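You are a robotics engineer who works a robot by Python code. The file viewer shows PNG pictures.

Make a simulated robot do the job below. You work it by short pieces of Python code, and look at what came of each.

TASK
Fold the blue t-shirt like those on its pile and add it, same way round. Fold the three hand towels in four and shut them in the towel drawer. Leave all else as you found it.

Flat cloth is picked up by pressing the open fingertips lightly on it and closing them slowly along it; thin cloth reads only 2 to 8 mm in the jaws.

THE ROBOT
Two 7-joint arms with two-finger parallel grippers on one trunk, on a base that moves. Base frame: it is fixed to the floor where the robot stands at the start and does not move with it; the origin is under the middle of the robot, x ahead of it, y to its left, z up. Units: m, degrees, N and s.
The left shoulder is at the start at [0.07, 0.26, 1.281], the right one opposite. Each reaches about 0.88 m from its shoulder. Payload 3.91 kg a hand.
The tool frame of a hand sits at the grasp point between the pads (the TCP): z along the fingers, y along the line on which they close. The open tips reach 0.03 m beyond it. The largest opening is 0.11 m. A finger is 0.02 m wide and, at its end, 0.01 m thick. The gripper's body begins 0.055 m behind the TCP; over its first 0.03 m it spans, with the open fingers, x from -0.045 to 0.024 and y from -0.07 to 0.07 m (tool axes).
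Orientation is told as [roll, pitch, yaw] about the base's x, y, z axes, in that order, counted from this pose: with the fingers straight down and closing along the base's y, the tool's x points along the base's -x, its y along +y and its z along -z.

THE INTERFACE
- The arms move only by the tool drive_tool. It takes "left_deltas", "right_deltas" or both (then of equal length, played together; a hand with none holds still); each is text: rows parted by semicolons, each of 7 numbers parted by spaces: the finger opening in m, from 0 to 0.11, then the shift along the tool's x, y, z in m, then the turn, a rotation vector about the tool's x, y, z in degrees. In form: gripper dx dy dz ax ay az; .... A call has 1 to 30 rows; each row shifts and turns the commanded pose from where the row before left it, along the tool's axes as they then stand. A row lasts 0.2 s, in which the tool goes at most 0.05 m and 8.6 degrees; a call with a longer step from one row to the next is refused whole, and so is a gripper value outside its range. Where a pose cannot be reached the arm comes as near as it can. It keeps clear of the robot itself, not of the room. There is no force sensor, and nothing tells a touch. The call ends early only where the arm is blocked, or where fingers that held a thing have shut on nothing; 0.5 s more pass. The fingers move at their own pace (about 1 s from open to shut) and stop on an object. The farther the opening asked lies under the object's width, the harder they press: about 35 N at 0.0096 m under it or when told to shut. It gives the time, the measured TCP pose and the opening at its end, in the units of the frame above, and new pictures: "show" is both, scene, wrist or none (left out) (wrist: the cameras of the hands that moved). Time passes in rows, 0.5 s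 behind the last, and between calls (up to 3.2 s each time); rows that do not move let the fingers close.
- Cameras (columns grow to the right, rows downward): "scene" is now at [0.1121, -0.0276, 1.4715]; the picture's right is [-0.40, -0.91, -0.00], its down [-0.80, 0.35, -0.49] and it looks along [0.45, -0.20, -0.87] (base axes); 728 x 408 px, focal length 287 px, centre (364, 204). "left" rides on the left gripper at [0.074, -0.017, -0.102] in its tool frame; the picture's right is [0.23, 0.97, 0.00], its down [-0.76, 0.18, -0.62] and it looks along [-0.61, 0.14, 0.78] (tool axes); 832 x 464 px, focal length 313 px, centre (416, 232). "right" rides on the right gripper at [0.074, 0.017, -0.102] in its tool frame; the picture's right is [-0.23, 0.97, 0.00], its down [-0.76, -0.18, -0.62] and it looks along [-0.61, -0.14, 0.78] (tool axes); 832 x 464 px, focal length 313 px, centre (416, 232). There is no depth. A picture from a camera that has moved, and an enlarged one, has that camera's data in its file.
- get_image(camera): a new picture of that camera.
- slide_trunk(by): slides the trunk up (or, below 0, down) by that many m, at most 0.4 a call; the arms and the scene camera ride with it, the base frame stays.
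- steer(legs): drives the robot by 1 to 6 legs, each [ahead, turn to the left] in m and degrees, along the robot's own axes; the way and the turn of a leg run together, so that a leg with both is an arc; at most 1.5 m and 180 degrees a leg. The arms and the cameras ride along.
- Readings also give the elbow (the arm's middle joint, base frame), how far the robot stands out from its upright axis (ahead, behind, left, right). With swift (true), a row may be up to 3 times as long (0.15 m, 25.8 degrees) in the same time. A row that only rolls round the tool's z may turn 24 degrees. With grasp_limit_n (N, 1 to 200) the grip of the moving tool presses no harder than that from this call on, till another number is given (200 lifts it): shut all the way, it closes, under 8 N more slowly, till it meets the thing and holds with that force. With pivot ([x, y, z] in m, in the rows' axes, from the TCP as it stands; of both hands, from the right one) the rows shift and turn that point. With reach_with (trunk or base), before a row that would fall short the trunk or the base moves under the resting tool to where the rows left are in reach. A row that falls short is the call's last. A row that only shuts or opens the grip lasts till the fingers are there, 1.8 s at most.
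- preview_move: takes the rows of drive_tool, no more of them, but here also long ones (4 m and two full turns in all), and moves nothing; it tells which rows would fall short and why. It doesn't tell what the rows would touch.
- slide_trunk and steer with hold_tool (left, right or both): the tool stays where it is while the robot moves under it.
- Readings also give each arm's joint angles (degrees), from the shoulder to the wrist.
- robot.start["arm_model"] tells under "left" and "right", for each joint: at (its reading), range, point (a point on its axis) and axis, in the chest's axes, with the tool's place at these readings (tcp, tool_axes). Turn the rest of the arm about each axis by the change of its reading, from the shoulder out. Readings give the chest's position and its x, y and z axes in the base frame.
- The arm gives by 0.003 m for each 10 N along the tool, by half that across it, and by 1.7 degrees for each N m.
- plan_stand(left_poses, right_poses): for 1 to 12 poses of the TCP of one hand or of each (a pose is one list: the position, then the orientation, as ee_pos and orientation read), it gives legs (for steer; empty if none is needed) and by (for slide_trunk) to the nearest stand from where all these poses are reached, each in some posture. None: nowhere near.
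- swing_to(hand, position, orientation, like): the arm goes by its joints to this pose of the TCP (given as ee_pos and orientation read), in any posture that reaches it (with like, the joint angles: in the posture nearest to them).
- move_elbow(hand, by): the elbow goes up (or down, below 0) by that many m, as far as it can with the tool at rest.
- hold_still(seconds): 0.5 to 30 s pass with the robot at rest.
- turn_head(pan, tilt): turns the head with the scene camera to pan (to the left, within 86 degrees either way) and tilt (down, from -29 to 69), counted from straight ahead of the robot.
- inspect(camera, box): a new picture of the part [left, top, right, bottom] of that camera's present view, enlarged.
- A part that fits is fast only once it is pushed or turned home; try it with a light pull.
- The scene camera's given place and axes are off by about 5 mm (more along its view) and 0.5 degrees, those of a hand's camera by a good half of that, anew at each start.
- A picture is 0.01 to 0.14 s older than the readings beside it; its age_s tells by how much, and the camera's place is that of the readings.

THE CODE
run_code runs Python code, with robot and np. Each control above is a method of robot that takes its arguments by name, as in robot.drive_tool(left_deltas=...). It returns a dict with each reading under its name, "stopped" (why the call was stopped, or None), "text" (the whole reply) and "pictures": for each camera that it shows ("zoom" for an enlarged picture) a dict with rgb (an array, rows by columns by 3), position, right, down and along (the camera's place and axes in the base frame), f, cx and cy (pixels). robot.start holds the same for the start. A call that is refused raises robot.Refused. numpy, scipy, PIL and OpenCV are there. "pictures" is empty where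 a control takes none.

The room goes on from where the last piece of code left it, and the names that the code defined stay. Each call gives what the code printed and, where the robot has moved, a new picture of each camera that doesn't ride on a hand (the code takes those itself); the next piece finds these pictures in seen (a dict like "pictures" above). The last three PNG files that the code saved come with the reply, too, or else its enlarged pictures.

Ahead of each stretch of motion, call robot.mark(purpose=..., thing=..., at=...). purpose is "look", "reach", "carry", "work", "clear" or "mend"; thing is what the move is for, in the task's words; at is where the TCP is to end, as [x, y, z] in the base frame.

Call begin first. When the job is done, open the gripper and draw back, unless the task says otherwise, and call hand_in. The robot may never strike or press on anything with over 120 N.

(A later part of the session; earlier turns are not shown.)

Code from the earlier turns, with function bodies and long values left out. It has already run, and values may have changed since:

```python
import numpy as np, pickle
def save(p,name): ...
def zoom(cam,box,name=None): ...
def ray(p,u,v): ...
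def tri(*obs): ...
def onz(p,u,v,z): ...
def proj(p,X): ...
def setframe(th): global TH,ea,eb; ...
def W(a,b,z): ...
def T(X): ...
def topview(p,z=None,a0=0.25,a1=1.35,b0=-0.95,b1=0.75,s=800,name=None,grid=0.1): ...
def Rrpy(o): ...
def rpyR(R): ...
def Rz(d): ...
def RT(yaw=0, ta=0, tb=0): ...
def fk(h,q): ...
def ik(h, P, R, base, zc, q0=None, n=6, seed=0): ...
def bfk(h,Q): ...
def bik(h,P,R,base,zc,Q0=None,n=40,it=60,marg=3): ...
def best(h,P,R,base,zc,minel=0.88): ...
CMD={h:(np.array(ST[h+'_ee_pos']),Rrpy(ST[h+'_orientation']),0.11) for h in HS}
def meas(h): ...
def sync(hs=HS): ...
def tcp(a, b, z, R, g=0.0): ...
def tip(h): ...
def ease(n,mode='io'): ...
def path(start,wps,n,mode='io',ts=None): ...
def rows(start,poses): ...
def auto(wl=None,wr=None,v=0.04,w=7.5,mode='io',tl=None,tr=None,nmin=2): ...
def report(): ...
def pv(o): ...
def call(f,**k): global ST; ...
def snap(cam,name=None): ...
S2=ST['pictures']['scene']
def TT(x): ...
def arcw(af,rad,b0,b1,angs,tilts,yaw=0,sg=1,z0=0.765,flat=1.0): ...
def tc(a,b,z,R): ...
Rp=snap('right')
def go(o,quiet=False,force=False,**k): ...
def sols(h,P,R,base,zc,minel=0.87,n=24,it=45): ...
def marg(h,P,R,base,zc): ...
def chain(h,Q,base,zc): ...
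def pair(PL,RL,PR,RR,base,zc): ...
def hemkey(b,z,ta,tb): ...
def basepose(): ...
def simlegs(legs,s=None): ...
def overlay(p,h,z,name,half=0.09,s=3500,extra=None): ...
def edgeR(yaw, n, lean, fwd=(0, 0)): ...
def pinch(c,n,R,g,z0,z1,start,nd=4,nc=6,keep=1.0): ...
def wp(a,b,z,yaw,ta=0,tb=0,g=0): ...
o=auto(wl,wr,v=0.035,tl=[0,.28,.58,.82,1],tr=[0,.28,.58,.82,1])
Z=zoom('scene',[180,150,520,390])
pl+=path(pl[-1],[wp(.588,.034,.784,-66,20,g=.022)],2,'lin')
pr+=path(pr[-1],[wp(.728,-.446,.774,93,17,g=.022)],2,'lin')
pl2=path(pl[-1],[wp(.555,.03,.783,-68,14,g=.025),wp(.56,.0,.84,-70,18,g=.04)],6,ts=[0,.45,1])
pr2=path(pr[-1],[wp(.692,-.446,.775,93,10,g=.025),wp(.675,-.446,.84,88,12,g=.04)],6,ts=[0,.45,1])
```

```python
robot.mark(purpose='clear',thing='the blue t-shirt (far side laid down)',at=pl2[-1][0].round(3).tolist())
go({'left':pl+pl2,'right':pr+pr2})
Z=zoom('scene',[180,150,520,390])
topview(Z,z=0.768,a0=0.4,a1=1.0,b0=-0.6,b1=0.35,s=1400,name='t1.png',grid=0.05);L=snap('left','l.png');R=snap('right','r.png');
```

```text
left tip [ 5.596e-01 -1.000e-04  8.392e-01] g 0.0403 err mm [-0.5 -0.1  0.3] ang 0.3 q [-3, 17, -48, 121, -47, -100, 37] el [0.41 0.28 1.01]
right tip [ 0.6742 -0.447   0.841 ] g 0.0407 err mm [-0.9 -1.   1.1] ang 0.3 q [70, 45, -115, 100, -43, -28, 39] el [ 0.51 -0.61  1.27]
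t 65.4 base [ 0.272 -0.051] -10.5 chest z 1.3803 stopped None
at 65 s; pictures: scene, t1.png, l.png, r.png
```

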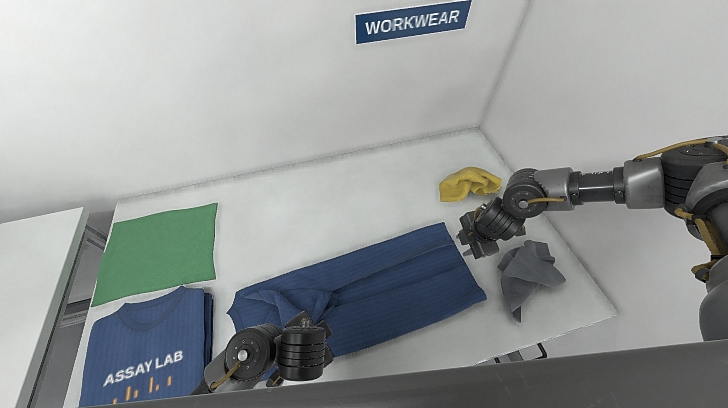

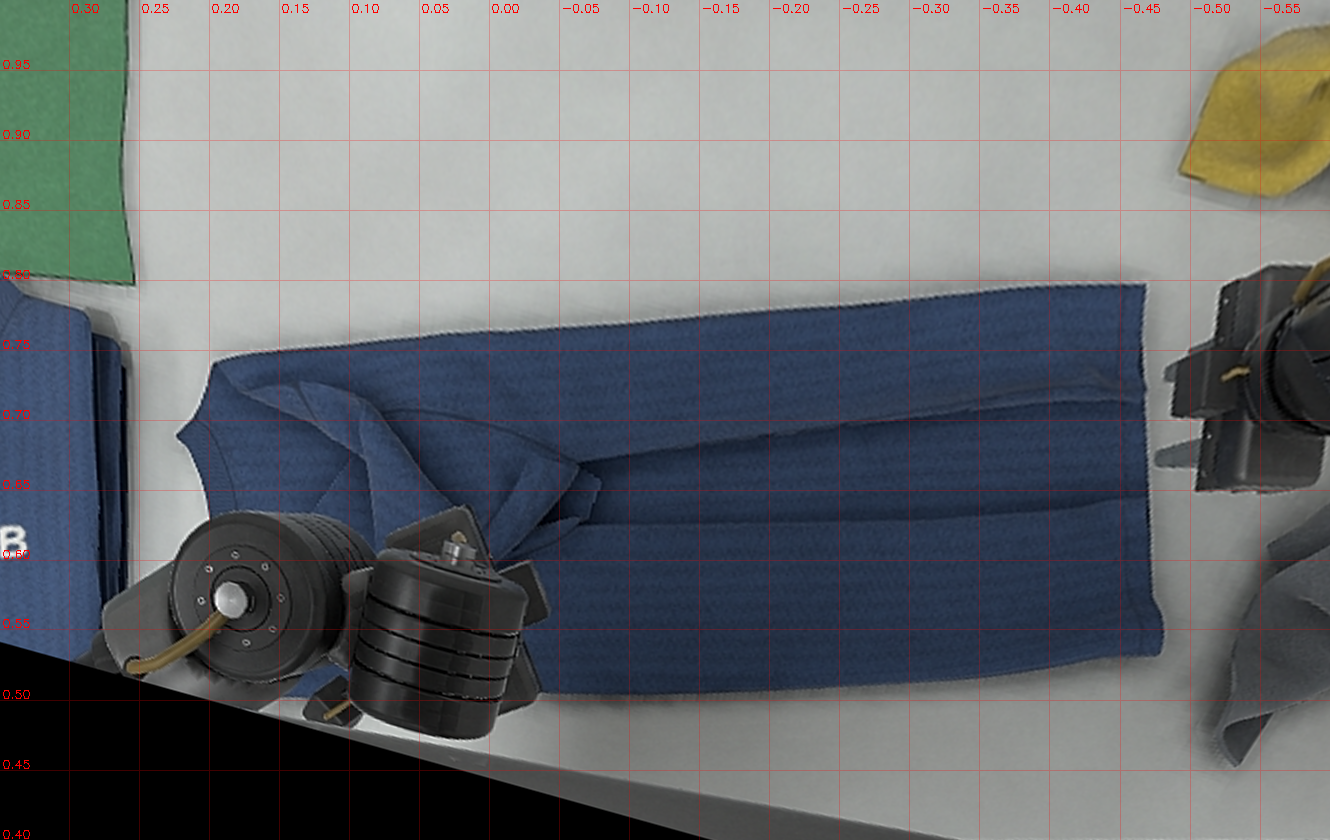

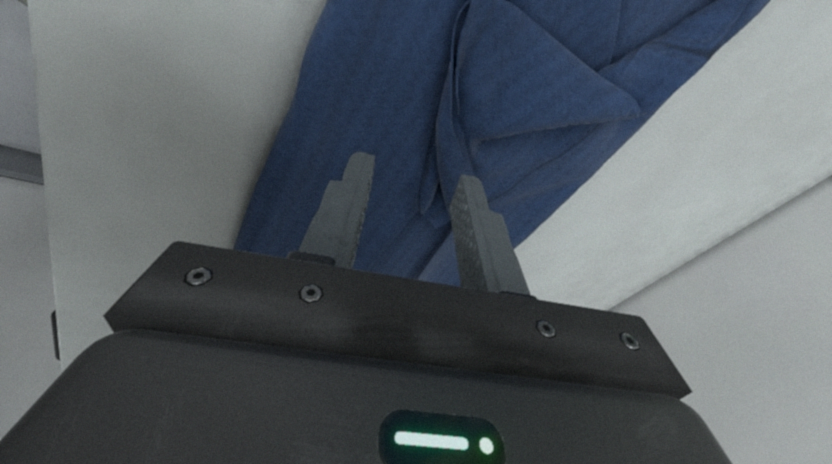

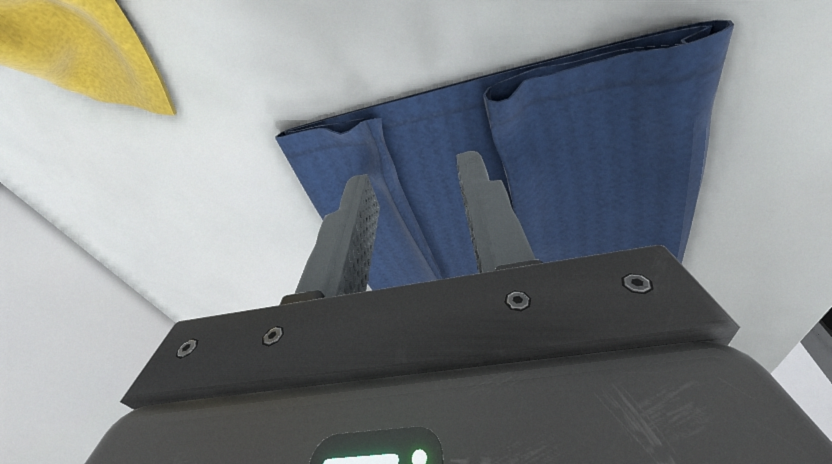

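```python
def hk(a0,b,z,ta,tb):
    RL=RT(180,ta,tb);RR=RT(0,ta,tb); return tc(a0+0.2,b,z,RL),RL,tc(a0,b,z,RR),RR
s3=(0.272,-0.051,-66)
for zc in (1.38,):
    print('grasp',[pair(*hk(.565,-.46,.762,ta,5),s3,zc) for ta in (10,20,30)])
    for k in [(.57,-.42,.87,22,-5),(.58,-.36,.95,25,-10),(.585,-.30,.98,25,-15),(.585,-.30,.98,30,-5),(.585,-.30,.98,15,-20)]: print(k,pair(*hk(*k),s3,zc))
    tr=simlegs([[-.16,0],[-.22,36]],s3); print(tr[[10,15,20]].round(3))
    for s in tr[[10,13,16,18,20]]: print(s.round(2),[pair(*hk(.52,-.154,.98,ta,tb),s,zc) for ta,tb in((25,-15),(30,-25),(30,-5))])
    for k in [(.53,-.05,.99,28,-25),(.525,.07,.95,26,-28),(.52,.15,.86,22,-30),(.52,.17,.785,20,-30),(.52,.19,.765,20,-5)]: print(k,pair(*hk(*k),tr[-1],zc))
```

```text
grasp [(8, 5, 5), (30, 14, 7), (30, 22, 5)]
(0.57, -0.42, 0.87, 22, -5) (18, 19, 7)
(0.58, -0.36, 0.95, 25, -10) (9, 10, 6)
(0.585, -0.3, 0.98, 25, -15) (9, 11, 6)
(0.585, -0.3, 0.98, 30, -5) (4, 8, 5)
(0.585, -0.3, 0.98, 15, -20) (9, 7, 4)
[[ 2.07e-01  9.50e-02 -6.60e+01]
 [ 1.47e-01  1.87e-01 -4.80e+01]
 [ 6.20e-02  2.56e-01 -3.00e+01]]
[  0.21   0.1  -66.  ] [(9, 11, 6), (10, 13, 6), (4, 8, 5)]
[  0.17   0.15 -55.2 ] [(14, 15, 6), (26, 20, 6), (5, 11, 5)]
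[  0.13   0.2  -44.4 ] [(19, 18, 6), (26, 21, 6), (18, 20, 5)]
[  0.1    0.23 -37.2 ] [(22, 19, 6), (32, 23, 6), (17, 21, 5)]
[  0.06   0.26 -30.  ] [None, (14, 24, 6), None]
(0.53, -0.05, 0.99, 28, -25) (33, 14, 6)
(0.525, 0.07, 0.95, 26, -28) (46, 10, 6)
(0.52, 0.15, 0.86, 22, -30) (15, 3, 7)
(0.52, 0.17, 0.785, 20, -30) None
(0.52, 0.19, 0.765, 20, -5) (44, 6, 7)
at 65 s; pictures: none, as the robot has not moved
```

```python
s3=(0.272,-0.051,-70); zc=1.38
print('grasp',[pair(*hk(.565,-.46,.762,ta,5),s3,zc) for ta in (15,22,30)])
for k in [(.57,-.42,.87,24,-8),(.58,-.36,.95,25,-15),(.585,-.31,.98,25,-20)]: print(k,pair(*hk(*k),s3,zc))
tr=simlegs([[-.2,0],[-.2,42]],s3); print(tr[[10,15,20]].round(3))
for s in tr[[10,13,16,18,20]]: print(s.round(2),[pair(*hk(.517,-.122,.98,ta,tb),s,zc) for ta,tb in((25,-20),(28,-24))])
for k in [(.53,-.05,.99,28,-25),(.525,.07,.95,26,-26),(.52,.15,.86,22,-25),(.52,.17,.785,20,-25),(.52,.19,.765,20,-5)]: print(k,pair(*hk(*k),tr[-1],zc))
```

```text
grasp [(7, 3, 4), (27, 9, 7), (27, 16, 5)]
(0.57, -0.42, 0.87, 24, -8) (20, 17, 6)
(0.58, -0.36, 0.95, 25, -15) (14, 11, 6)
(0.585, -0.31, 0.98, 25, -20) (10, 9, 7)
[[  0.204   0.137 -70.   ]
 [  0.153   0.223 -49.   ]
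 [  0.075   0.285 -28.   ]]
[  0.2    0.14 -70.  ] [(10, 9, 6), (9, 11, 6)]
[  0.18   0.19 -57.4 ] [(18, 17, 7), (24, 19, 6)]
[  0.14   0.24 -44.8 ] [(27, 18, 7), (22, 20, 6)]
[  0.11   0.26 -36.4 ] [(25, 18, 7), (30, 20, 6)]
[  0.08   0.28 -28.  ] [(5, 18, 7), (11, 20, 6)]
(0.53, -0.05, 0.99, 28, -25) (26, 14, 6)
(0.525, 0.07, 0.95, 26, -26) (40, 10, 6)
(0.52, 0.15, 0.86, 22, -25) (33, 13, 7)
(0.52, 0.17, 0.785, 20, -25) (42, 7, 7)
(0.52, 0.19, 0.765, 20, -5) (40, 13, 7)
at 65 s; pictures: none, as the robot has not moved
```

```python
bp=basepose(); turn=-70-bp[2]; c=W(bp[0],bp[1],0); Qz=Rz(-turn)
RLf=RT(180,24,5);RRf=RT(0,24,5)
PLf=tc(.765,-.455,.845,RLf)
o=auto([(c+Qz@(PLf-c),Qz@RLf,0.04)],[(tc(.565,-.46,.845,RRf),RRf,0.04)],w=8.2,v=0.045)
robot.mark(purpose='reach',thing='the blue t-shirt (hem corners)',at=tc(.565,-.46,.765,RRf).round(3).tolist())
go(o)
call(robot.steer,legs=[[0,float(turn)]],hold_tool='right')
L=snap('left','l.png');R=snap('right','r.png');
```

```text
left tip [0.8699 0.1689 0.8424] g 0.0403 err mm [-0.7  0.5  1.5] ang 0.3 q [24, 14, -19, 78, -30, -100, -68] el [0.58 0.24 1.05]
right tip [ 0.5644 -0.461   0.8413] g 0.0407 err mm [-0.7 -0.9  0.4] ang 0.2 q [46, 67, -105, 118, -10, -40, 95] el [ 0.35 -0.67  1.25]
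t 69.5 base [ 0.272 -0.051] -10.5 chest z 1.3795 stopped None
left tip [ 0.7615 -0.4622  0.8418] g 0.0403 err mm [0. 0. 0.] ang 0.0 q [24, 14, -19, 78, -30, -100, -68] el [ 0.67 -0.18  1.05]
right tip [ 0.5589 -0.4653  0.8419] g 0.0407 err mm [0. 0. 0.] ang 0.0 q [64, -6, -105, 63, -43, -11, 82] el [ 0.22 -0.5   1.21]
t 79.0 base [ 0.271 -0.054] -71.0 chest z 1.3792 stopped None
at 79 s; pictures: scene, l.png, r.png
```

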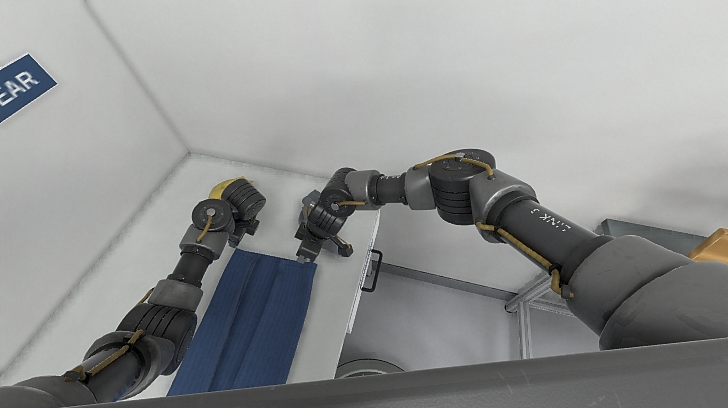

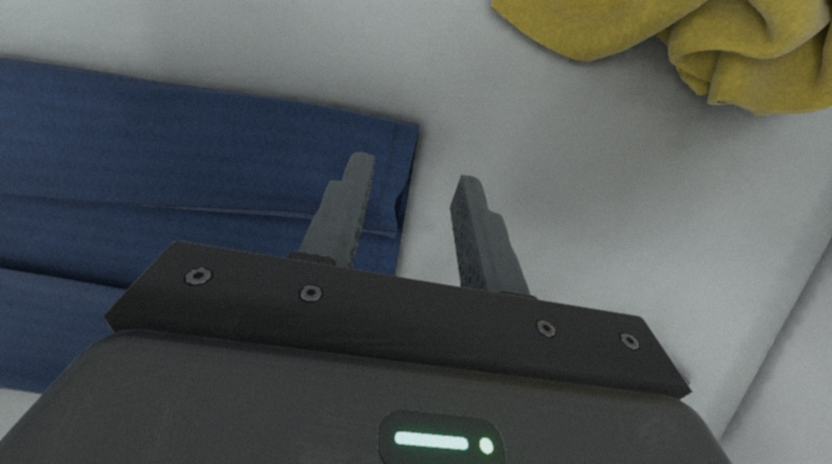

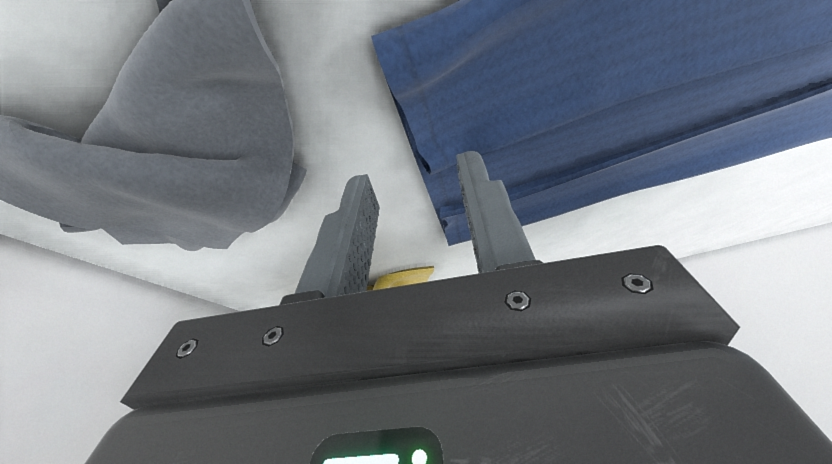

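```python
S3=snap('scene')
print('bench foot',T(onz(S3,512,308,0)).round(2))
topview(Rp,z=0.0,a0=-0.8,a1=0.8,b0=-0.6,b1=1.4,s=450,name='t1.png',grid=0.2)
topview(S2,z=0.0,a0=-0.4,a1=0.8,b0=-1.0,b1=1.4,s=450,name='t2.png',grid=0.2)
topview(S3,z=0.0,a0=-1.0,a1=0.8,b0=-1.0,b1=0.4,s=450,name='t3.png',grid=0.2);
```

```text
bench foot [-0.36 -0.77  0.  ]
at 79 s; pictures: t1.png, t2.png, t3.png
```

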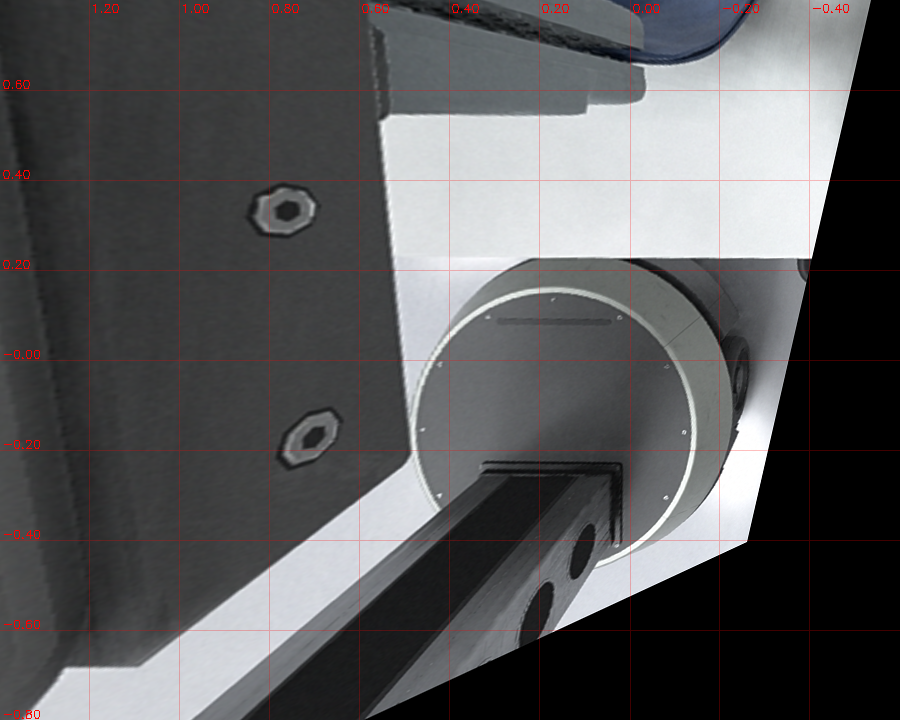

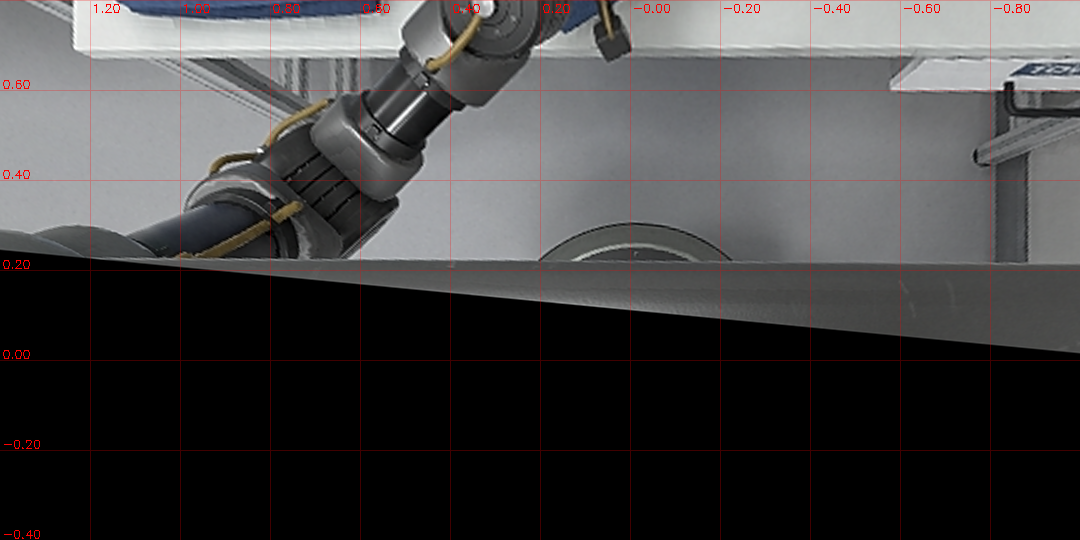

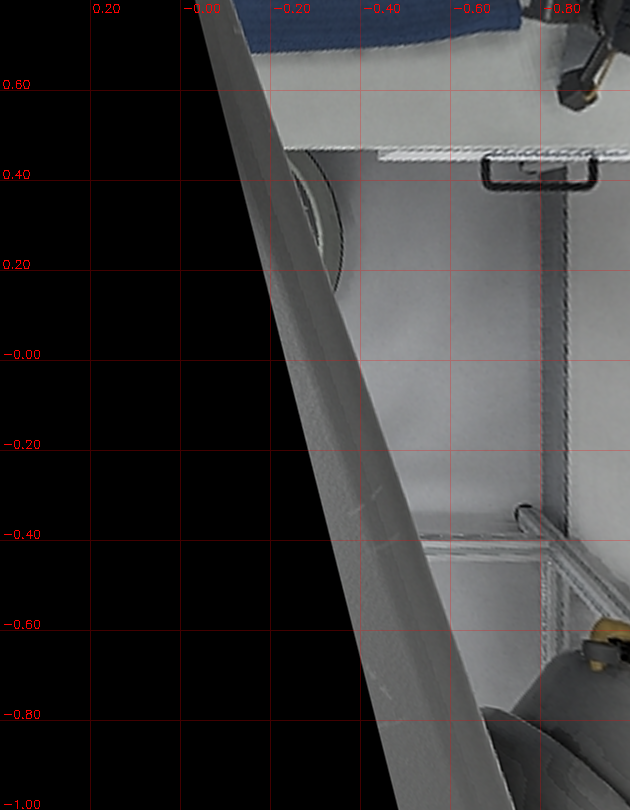

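```python
topview(L,z=0.764,a0=0.68,a1=0.84,b0=-0.54,b1=-0.36,s=3500,name='t1.png',grid=0.02)
topview(R,z=0.764,a0=0.50,a1=0.68,b0=-0.56,b1=-0.38,s=3500,name='t2.png',grid=0.02);
```

```text
at 79 s; pictures: t1.png, t2.png
```

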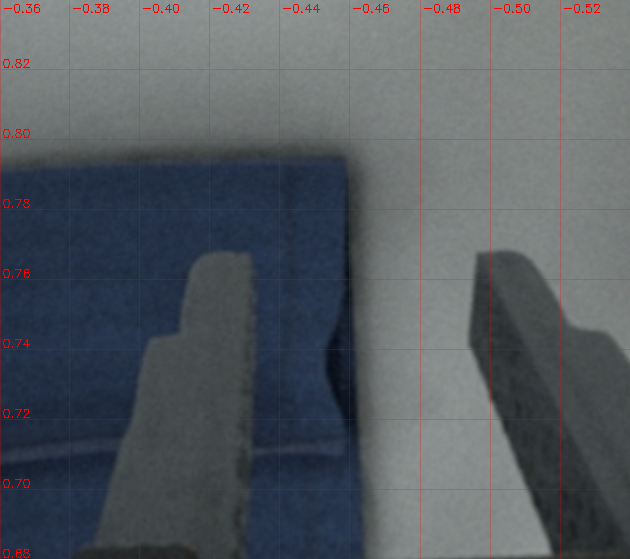

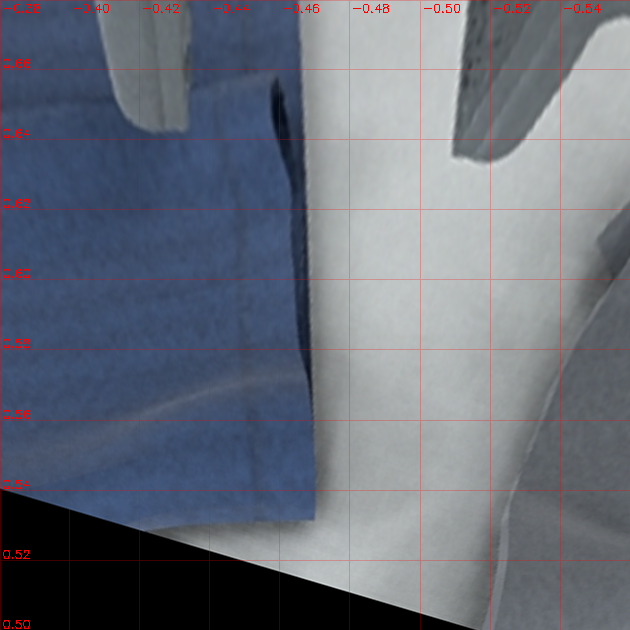

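```python
n=np.array([0.04,-1.0]); RL=RT(182,23,5.5);RR=RT(2,23,5.5)
cL=np.array([.777,-.447]);cR=np.array([.567,-.456])
pl,ql=pinch(cL,n,RL,.044,.763,.7645,CMD['left'],nd=6,nc=7); pr,qr=pinch(cR,n,RR,.044,.763,.7645,CMD['right'],nd=6,nc=7)
pv({'left':pl+ql,'right':pr+qr})
go({'left':pl,'right':pr})
zoom('left',[270,70,570,240],'z1.png');zoom('right',[270,70,570,240],'z2.png');
```

```text
every row is in reach
left tip [ 0.7771 -0.4472  0.762 ] g 0.0429 err mm [-0.1 -0.1  2.9] ang 0.4 q [26, 17, -28, 62, -25, -84, -63] el [ 0.69 -0.18  1.06]
right tip [ 0.5669 -0.4561  0.7621] g 0.0433 err mm [-0.1 -0.1  3. ] ang 0.2 q [55, -15, -110, 39, -37, -2, 70] el [ 0.26 -0.44  1.16]
t 80.8 base [ 0.271 -0.054] -71.0 chest z 1.3795 stopped None
at 81 s; pictures: scene, z1.png, z2.png
```

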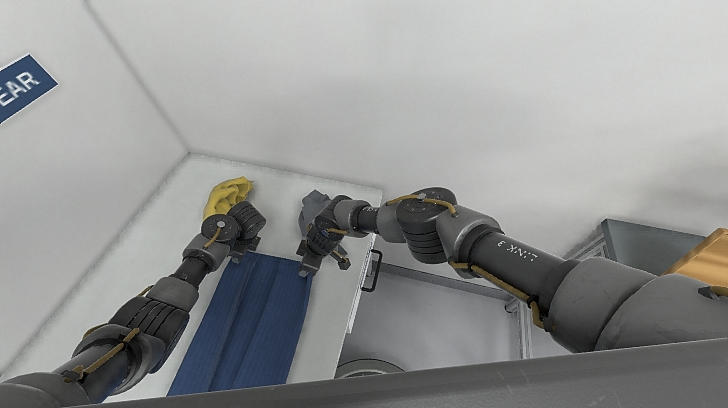

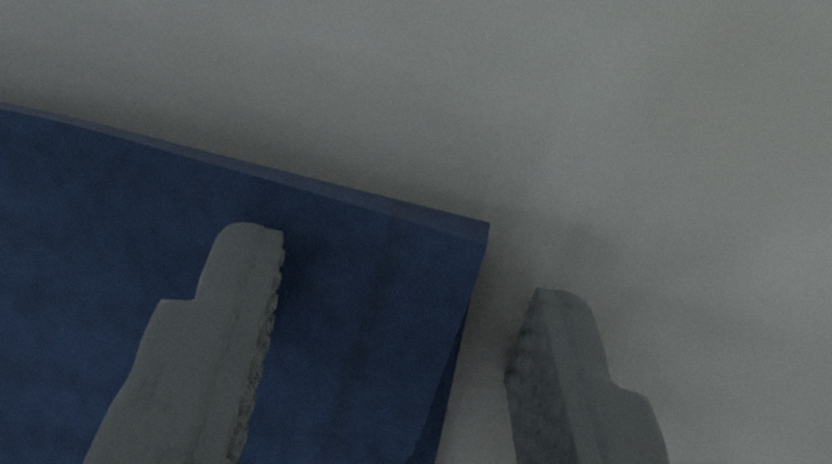

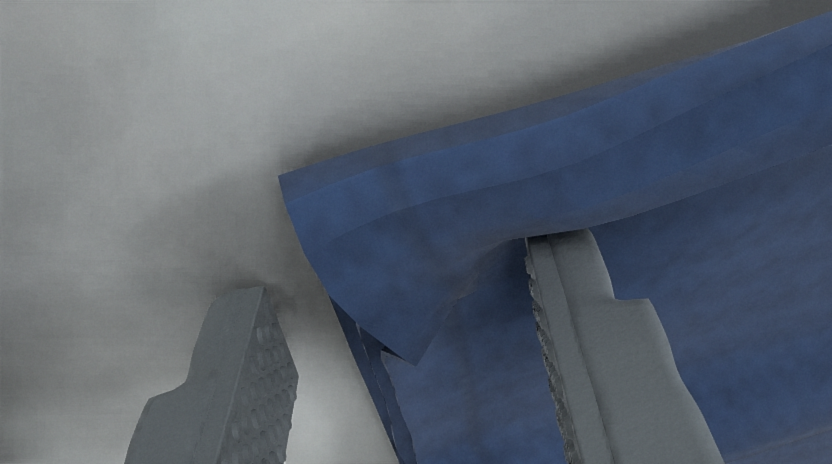

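```python
robot.mark(purpose='work',thing='the blue t-shirt (pinch the hem)',at=qr[-1][0].round(3).tolist())
go({'left':ql,'right':qr})
zoom('left',[270,70,570,240],'z1.png');zoom('right',[270,70,570,240],'z2.png');
```

```text
left tip [ 0.7757 -0.427   0.763 ] g 0.0084 err mm [-0.6 -1.9  2.4] ang 0.4 q [22, 18, -26, 68, -26, -86, -62] el [ 0.69 -0.15  1.05]
right tip [ 0.567  -0.4352  0.7631] g 0.0042 err mm [ 0.8 -1.1  2.5] ang 0.2 q [54, -13, -109, 45, -37, -7, 72] el [ 0.25 -0.44  1.16]
t 82.6 base [ 0.271 -0.054] -71.0 chest z 1.3792 stopped None
at 83 s; pictures: scene, z1.png, z2.png
```

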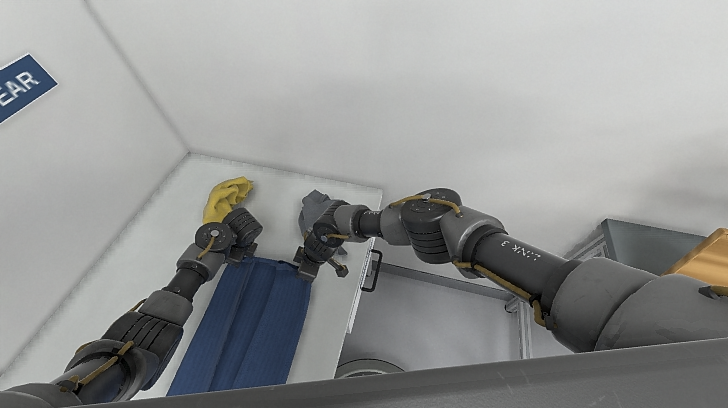

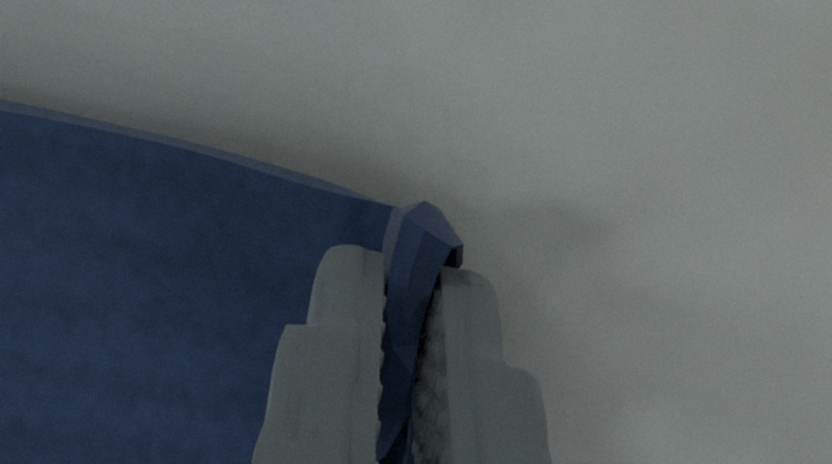

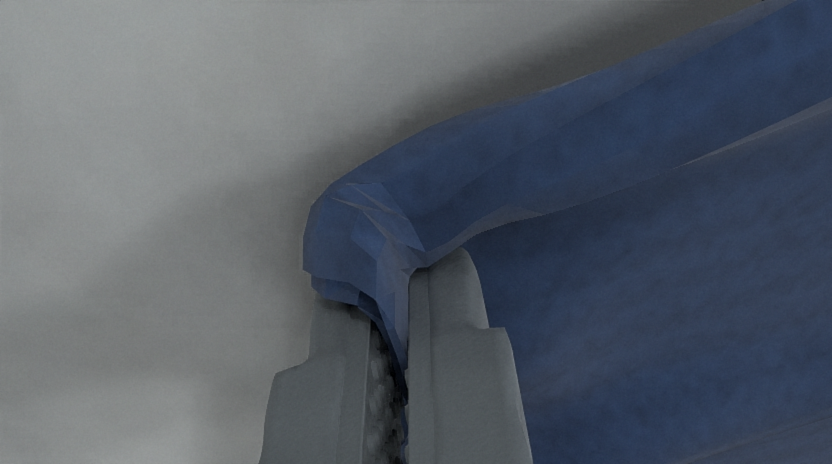

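```python
def hw(a0,b,z,ta,tb,yaw=0,d=0.209,db=0.0,g=0):
    return wp(a0+d,b+db,z,180+yaw,ta,tb,g),wp(a0,b,z,yaw,ta,tb,g)
K=[hw(.567,-.432,.80,23,2,2,db=.008),hw(.57,-.41,.87,24,-8,2,db=.008)]
o=auto([k[0] for k in K],[k[1] for k in K],v=0.03)
robot.mark(purpose='work',thing='the blue t-shirt (fold the hem up to the collar)',at=wp(.52,.17,.785,0,20,-25)[0].round(3).tolist())
go(o)
snap('left','l.png');snap('right','r.png');zoom('scene',[170,200,390,380],'z1.png');
```

```text
left tip [ 0.7795 -0.4018  0.8656] g 0.0076 err mm [ 0.6  0.2 -0.4] ang 0.2 q [8, 18, -7, 101, -32, -95, -68] el [ 0.68 -0.07  1.03]
right tip [ 0.5705 -0.4103  0.8662] g 0.0042 err mm [ 0.6 -0.3  0.2] ang 0.3 q [64, -10, -106, 78, -48, -36, 93] el [ 0.25 -0.48  1.21]
t 84.7 base [ 0.271 -0.054] -71.0 chest z 1.3791 stopped None
at 85 s; pictures: scene, l.png, r.png, z1.png
```

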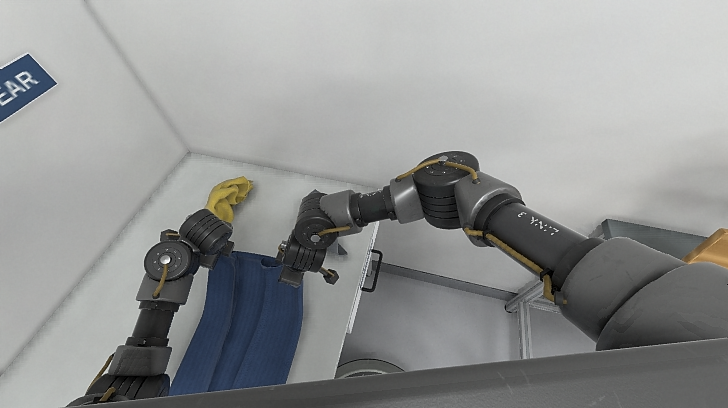

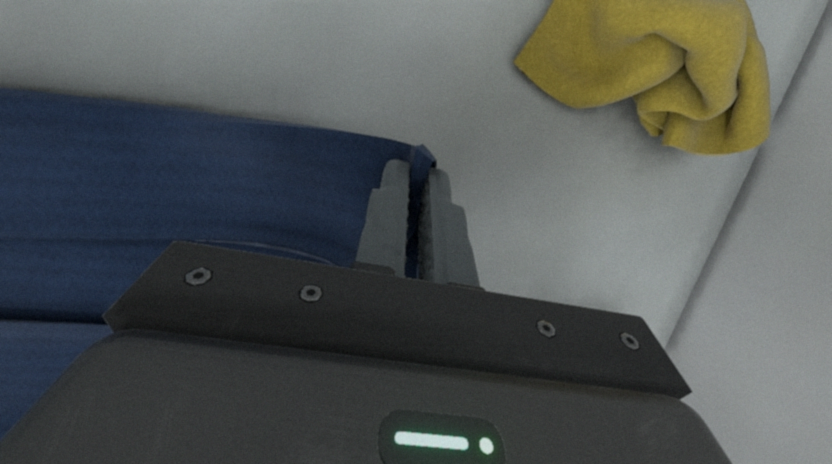

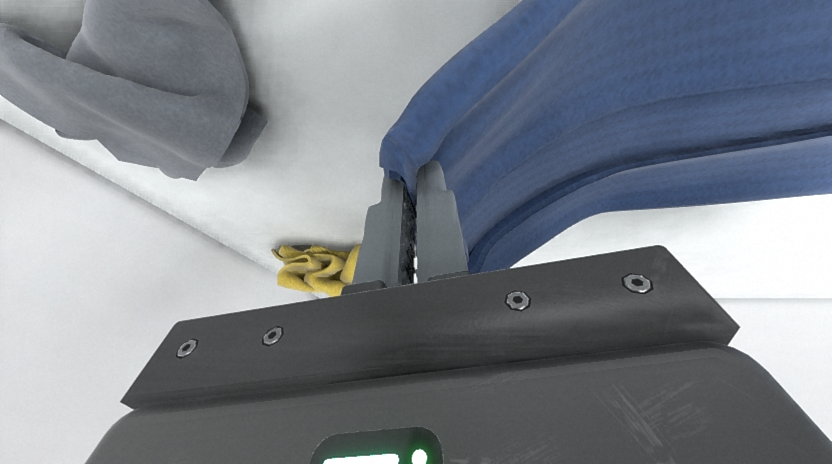

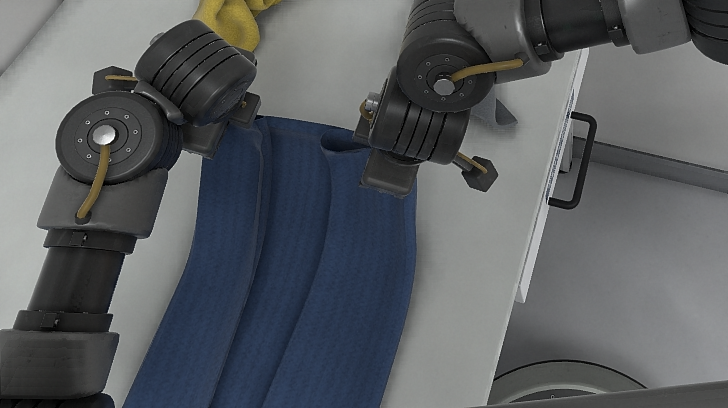

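```python
K=[hw(.576,-.365,.94,25,-15,2,db=.008),hw(.582,-.31,.98,25,-20,2,db=.008)]
o=auto([k[0] for k in K],[k[1] for k in K],v=0.03)
go(o)
print(simlegs([[-.2,0],[-.2,43]])[[10,20]].round(3))
call(robot.steer,legs=[[-0.2,0]])
zoom('scene',[100,170,420,400],'z1.png');
```

```text
NOT RUN: right hand would fall short: row 6, 7 (row 6: the arm would meet the robot's body; short by 0.015 m and 1.0 degrees; the last pose is in reach with the trunk moved by -0.45 m; with reach_with the robot looks for a place from which the rows are in reach)
Traceback (most recent call last):
  File "code63", line 4, in <module>
    go(o)
    ~~^^^
  File "code37", line 10, in go
    print('NOT RUN:',t); raise Exception('out of reach')
                         ^^^^^^^^^^^^^^^^^^^^^^^^^^^^^^^
Exception: out of reach
at 85 s; pictures: scene
```

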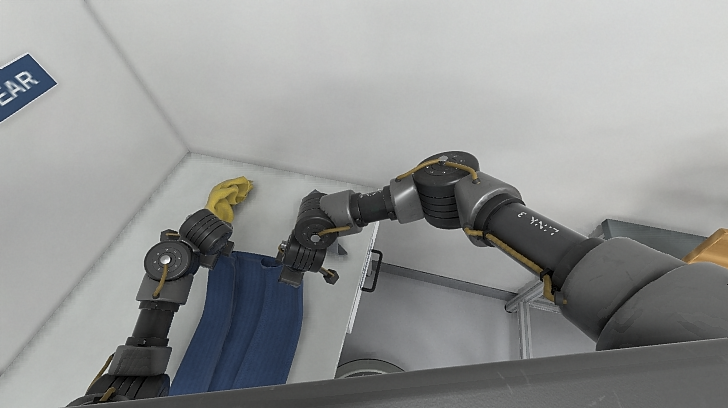

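```python
for K in ([hw(.576,-.375,.93,24,-12,2,db=.008),hw(.583,-.335,.97,24,-14,2,db=.008)],[hw(.576,-.38,.92,24,-12,2,db=.008),hw(.583,-.35,.955,24,-15,2,db=.008)]):
    o=auto([k[0] for k in K],[k[1] for k in K],v=0.03); pv(o)
```

```text
every row is in reach
every row is in reach
at 85 s; pictures: scene
```

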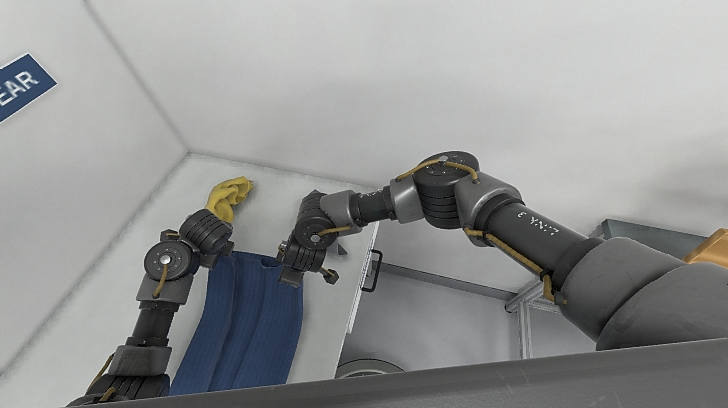

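```python
K=[hw(.576,-.375,.93,24,-12,2,db=.008),hw(.583,-.335,.97,24,-14,2,db=.008)]
o=auto([k[0] for k in K],[k[1] for k in K],v=0.03); go(o)
call(robot.steer,legs=[[-0.235,0]])
zoom('scene',[100,170,420,400],'z1.png')
for legs in ([[-.17,42]],[[-.16,38]],[[-.18,38]]):
    tr=simlegs(legs); print(tr[-1].round(3),[pair(*meas('left'),*meas('right'),s,1.38) for s in tr[[3,6,8,10]]],[pair(*hk(*k),tr[-1],1.38) for k in [(.52,.15,.86,22,-25),(.52,.17,.785,20,-25),(.52,.19,.765,20,-5)]])
```

```text
left tip [ 0.7925 -0.327   0.9653] g 0.0076 err mm [ 0.5 -0.  -0.7] ang 0.2 q [0, 3, 20, 128, -28, -105, -101] el [ 0.58 -0.05  1.  ]
right tip [ 0.583  -0.3354  0.9658] g 0.0042 err mm [ 0.1 -0.4 -0.2] ang 0.3 q [70, -22, -101, 91, -76, -45, 125] el [ 0.31 -0.45  1.26]
t 86.6 base [ 0.271 -0.054] -71.0 chest z 1.3792 stopped None
left tip [ 0.7181 -0.1114  0.9642] g 0.0076 err mm [0. 0. 0.] ang 0.0 q [0, 3, 20, 128, -28, -104, -101] el [0.51 0.17 1.  ]
right tip [ 0.5086 -0.1195  0.9646] g 0.0042 err mm [0. 0. 0.] ang 0.0 q [70, -22, -101, 91, -76, -45, 124] el [ 0.24 -0.23  1.26]
t 88.7 base [0.195 0.163] -71.1 chest z 1.3792 stopped None
[  0.089   0.291 -29.1  ] [(14, 14, 8), (23, 19, 7), (21, 18, 8), (4, 17, 8)] [(34, 15, 7), (41, 8, 7), (41, 14, 7)]
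[  0.099   0.287 -33.1  ] [(13, 14, 8), (21, 19, 5), (24, 18, 8), (14, 17, 8)] [(35, 12, 7), (47, 5, 7), (41, 12, 7)]
[  0.087   0.303 -33.1  ] [(14, 14, 8), (23, 19, 6), (24, 20, 8), (9, 19, 8)] [(35, 12, 7), (45, 6, 7), (41, 12, 7)]
at 89 s; pictures: scene, z1.png
```

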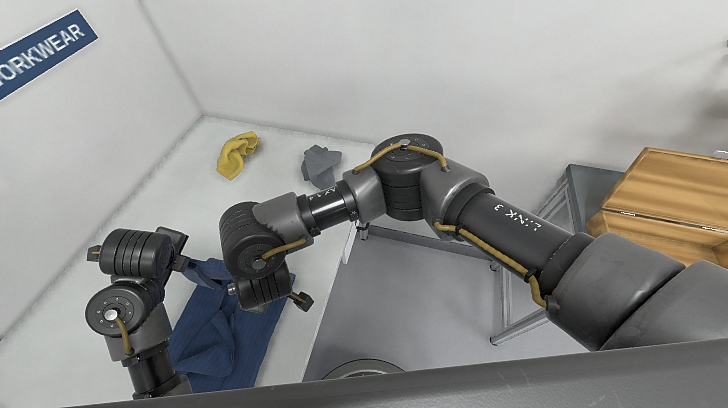

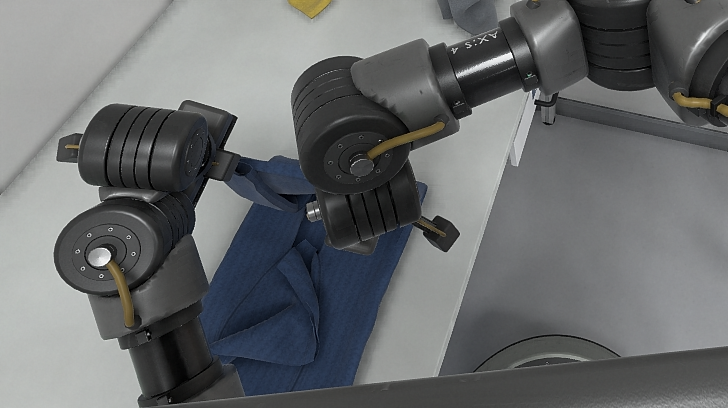

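```python
call(robot.steer,legs=[[-0.17,39]],hold_tool='both')
zoom('scene',[150,120,560,380],'z1.png');snap('left','l.png');snap('right','r.png');
```

```text
left tip [ 0.7203 -0.1036  0.9655] g 0.0076 err mm [0. 0. 0.] ang 0.0 q [58, -13, -40, 36, -23, -65, -85] el [0.51 0.23 1.2 ]
right tip [ 0.5114 -0.1136  0.9657] g 0.0042 err mm [0. 0. 0.] ang 0.0 q [75, 22, -96, 100, -73, -42, 130] el [ 0.26 -0.24  1.28]
t 95.9 base [0.092 0.296] -31.5 chest z 1.379 stopped None
at 96 s; pictures: scene, z1.png, l.png, r.png
```

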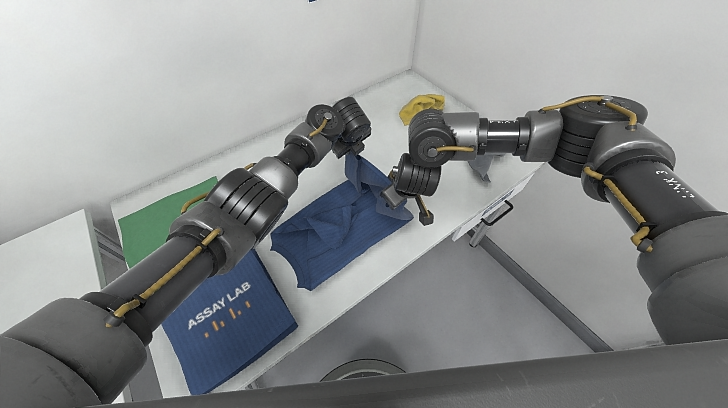

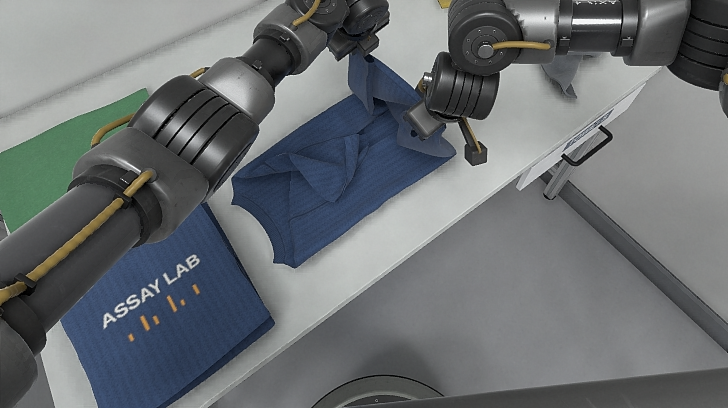

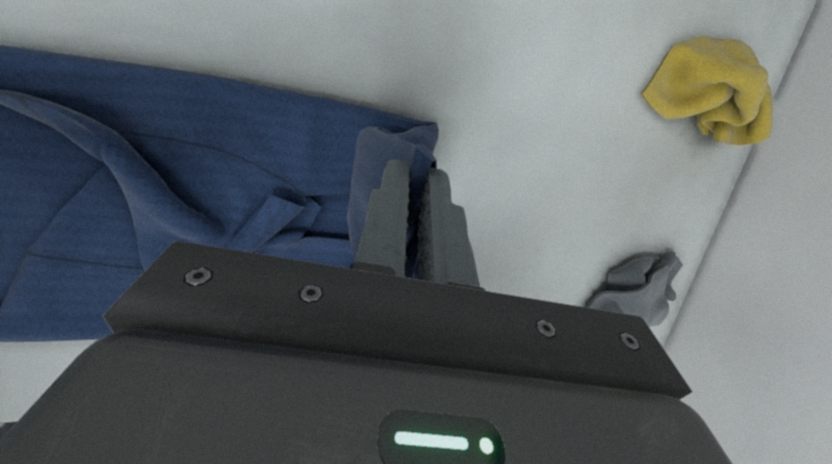

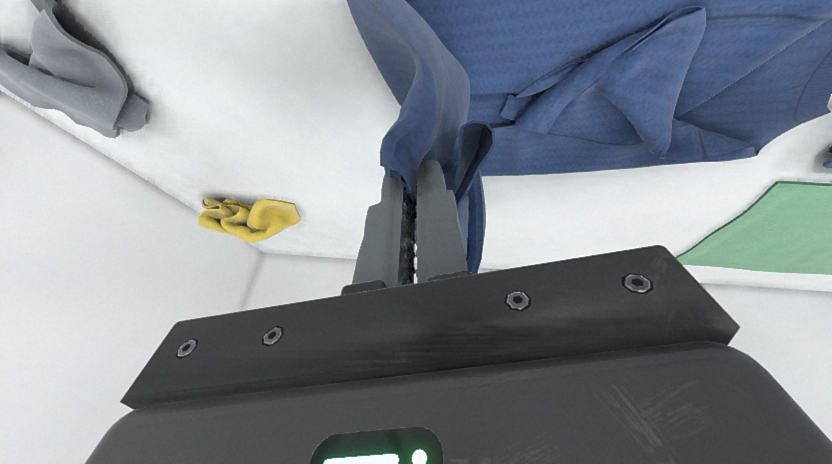

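```python
Z=zoom('scene',[200,150,440,310])
topview(Z,z=0.764,a0=0.42,a1=0.88,b0=-0.3,b1=0.35,s=2000,name='t1.png',grid=0.05);
```

```text
at 96 s; pictures: t1.png
```

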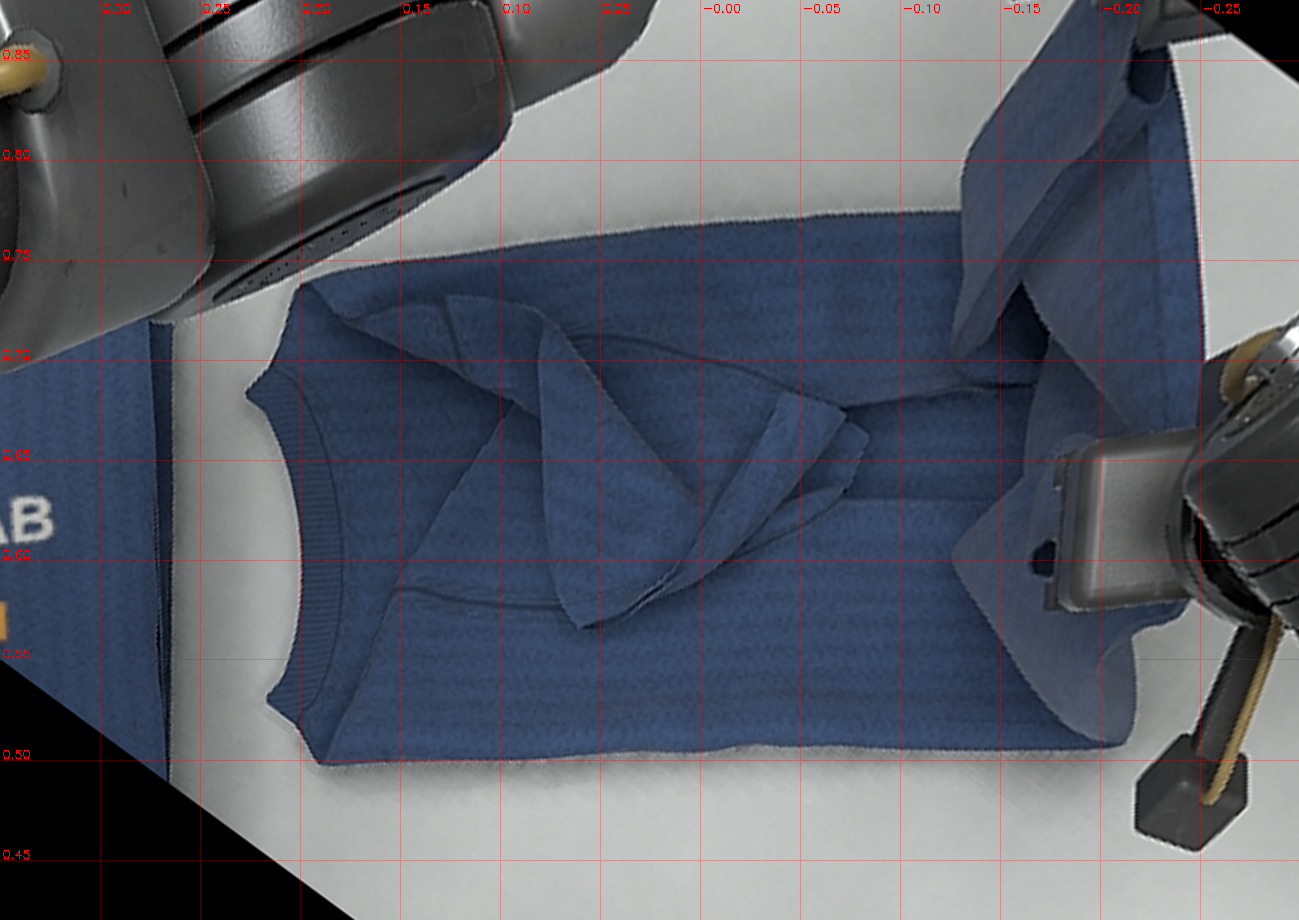

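```python
K=[hw(.525,-.01,.962,25,-20,1,db=.008),hw(.526,.075,.915,24,-23,1,db=.008),hw(.523,.125,.85,22,-24,1,db=.008),hw(.521,.145,.80,21,-24,1,db=.008)]
o=auto([k[0] for k in K],[k[1] for k in K],v=0.035)
robot.mark(purpose='work',thing='the blue t-shirt (lay the hem on the collar end)',at=K[-1][1][0].round(3).tolist())
go(o)
Z=zoom('scene',[200,150,440,330],'z1.png')
snap('left','l.png');snap('right','r.png');
```

```text
NOT RUN: right hand would fall short: row 11, 12, 13, 14 (row 11: the arm would meet the robot's body; short by 0.024 m and 1.0 degrees; another posture of the arm reaches the last pose; with reach_with the robot looks for a place from which the rows are in reach)
Traceback (most recent call last):
  File "code68", line 5, in <module>
    go(o)
    ~~^^^
  File "code37", line 10, in go
    print('NOT RUN:',t); raise Exception('out of reach')
                         ^^^^^^^^^^^^^^^^^^^^^^^^^^^^^^^
Exception: out of reach
at 96 s; pictures: scene
```

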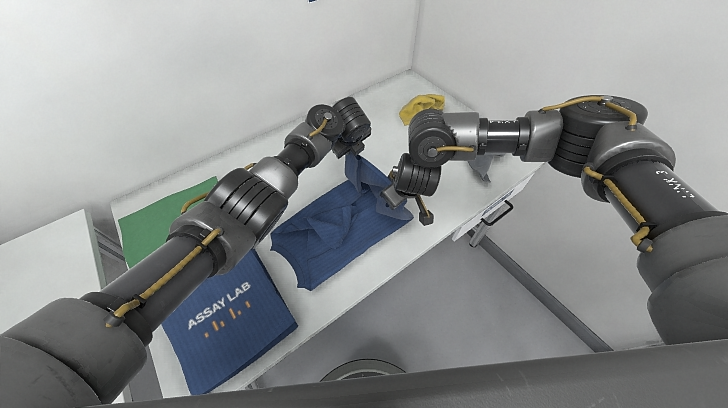

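```python
for ta,tb in ((21,-12),(21,-5),(10,-12),(30,-12)):
    wl=[k[0] for k in K]
    wr=[wp(.525,-.01,.962,1,24,-14),wp(.526,.075,.915,1,(23+ta)/2,(tb-14)/2),wp(.523,.125,.85,1,ta,tb),wp(.521,.145,.80,1,ta,tb),wp(.521,.15,.775,1,ta,tb)]
    o=auto(wl,wr,v=0.035); print(ta,tb); pv(o)
```

```text
21 -12
every row is in reach
21 -5
every row is in reach
10 -12
right hand would fall short: row 13, 15 (row 13: the arm would meet the robot's body; short by 0.011 m and 0.0 degrees; the last pose is in reach with the trunk moved by -0.5 m; with reach_with the robot looks for a place from which the rows are in reach)
30 -12
every row is in reach
at 96 s; pictures: scene
```

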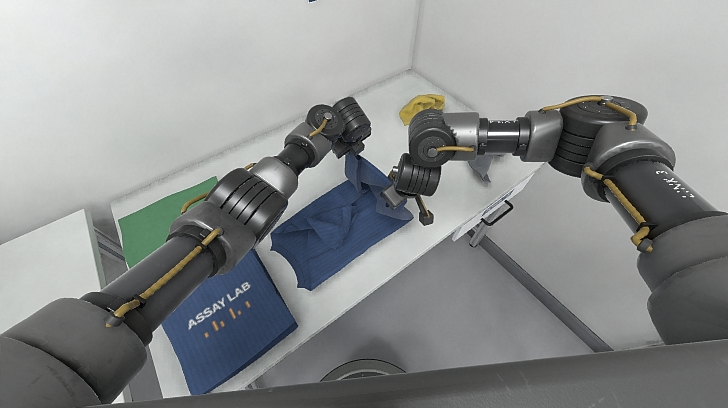

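```python
wl=[wp(.734,-.002,.962,181,24,-16),wp(.735,.083,.915,181,23,-18),wp(.732,.133,.85,181,22,-18),wp(.730,.153,.80,181,22,-18)]
wr=[wp(.525,-.01,.962,1,24,-14),wp(.526,.075,.915,1,23,-13),wp(.523,.125,.85,1,22,-12),wp(.521,.145,.80,1,22,-12)]
o=auto(wl,wr,v=0.035)
go(o)
Z=zoom('scene',[200,150,440,330],'z1.png')
snap('left','l.png');snap('right','r.png');
```

```text
left tip [0.7301 0.154  0.7965] g 0.0076 err mm [0.1 1.1 0.1] ang 0.1 q [25, 18, -33, 72, -28, -54, -88] el [0.49 0.47 1.06]
right tip [0.5215 0.1452 0.7967] g 0.0042 err mm [0.5 0.4 0.3] ang 0.4 q [56, -15, -111, 65, -58, -50, 134] el [ 0.33 -0.01  1.17]
t 99.7 base [0.092 0.296] -31.5 chest z 1.3797 stopped None
at 100 s; pictures: scene, z1.png, l.png, r.png
```

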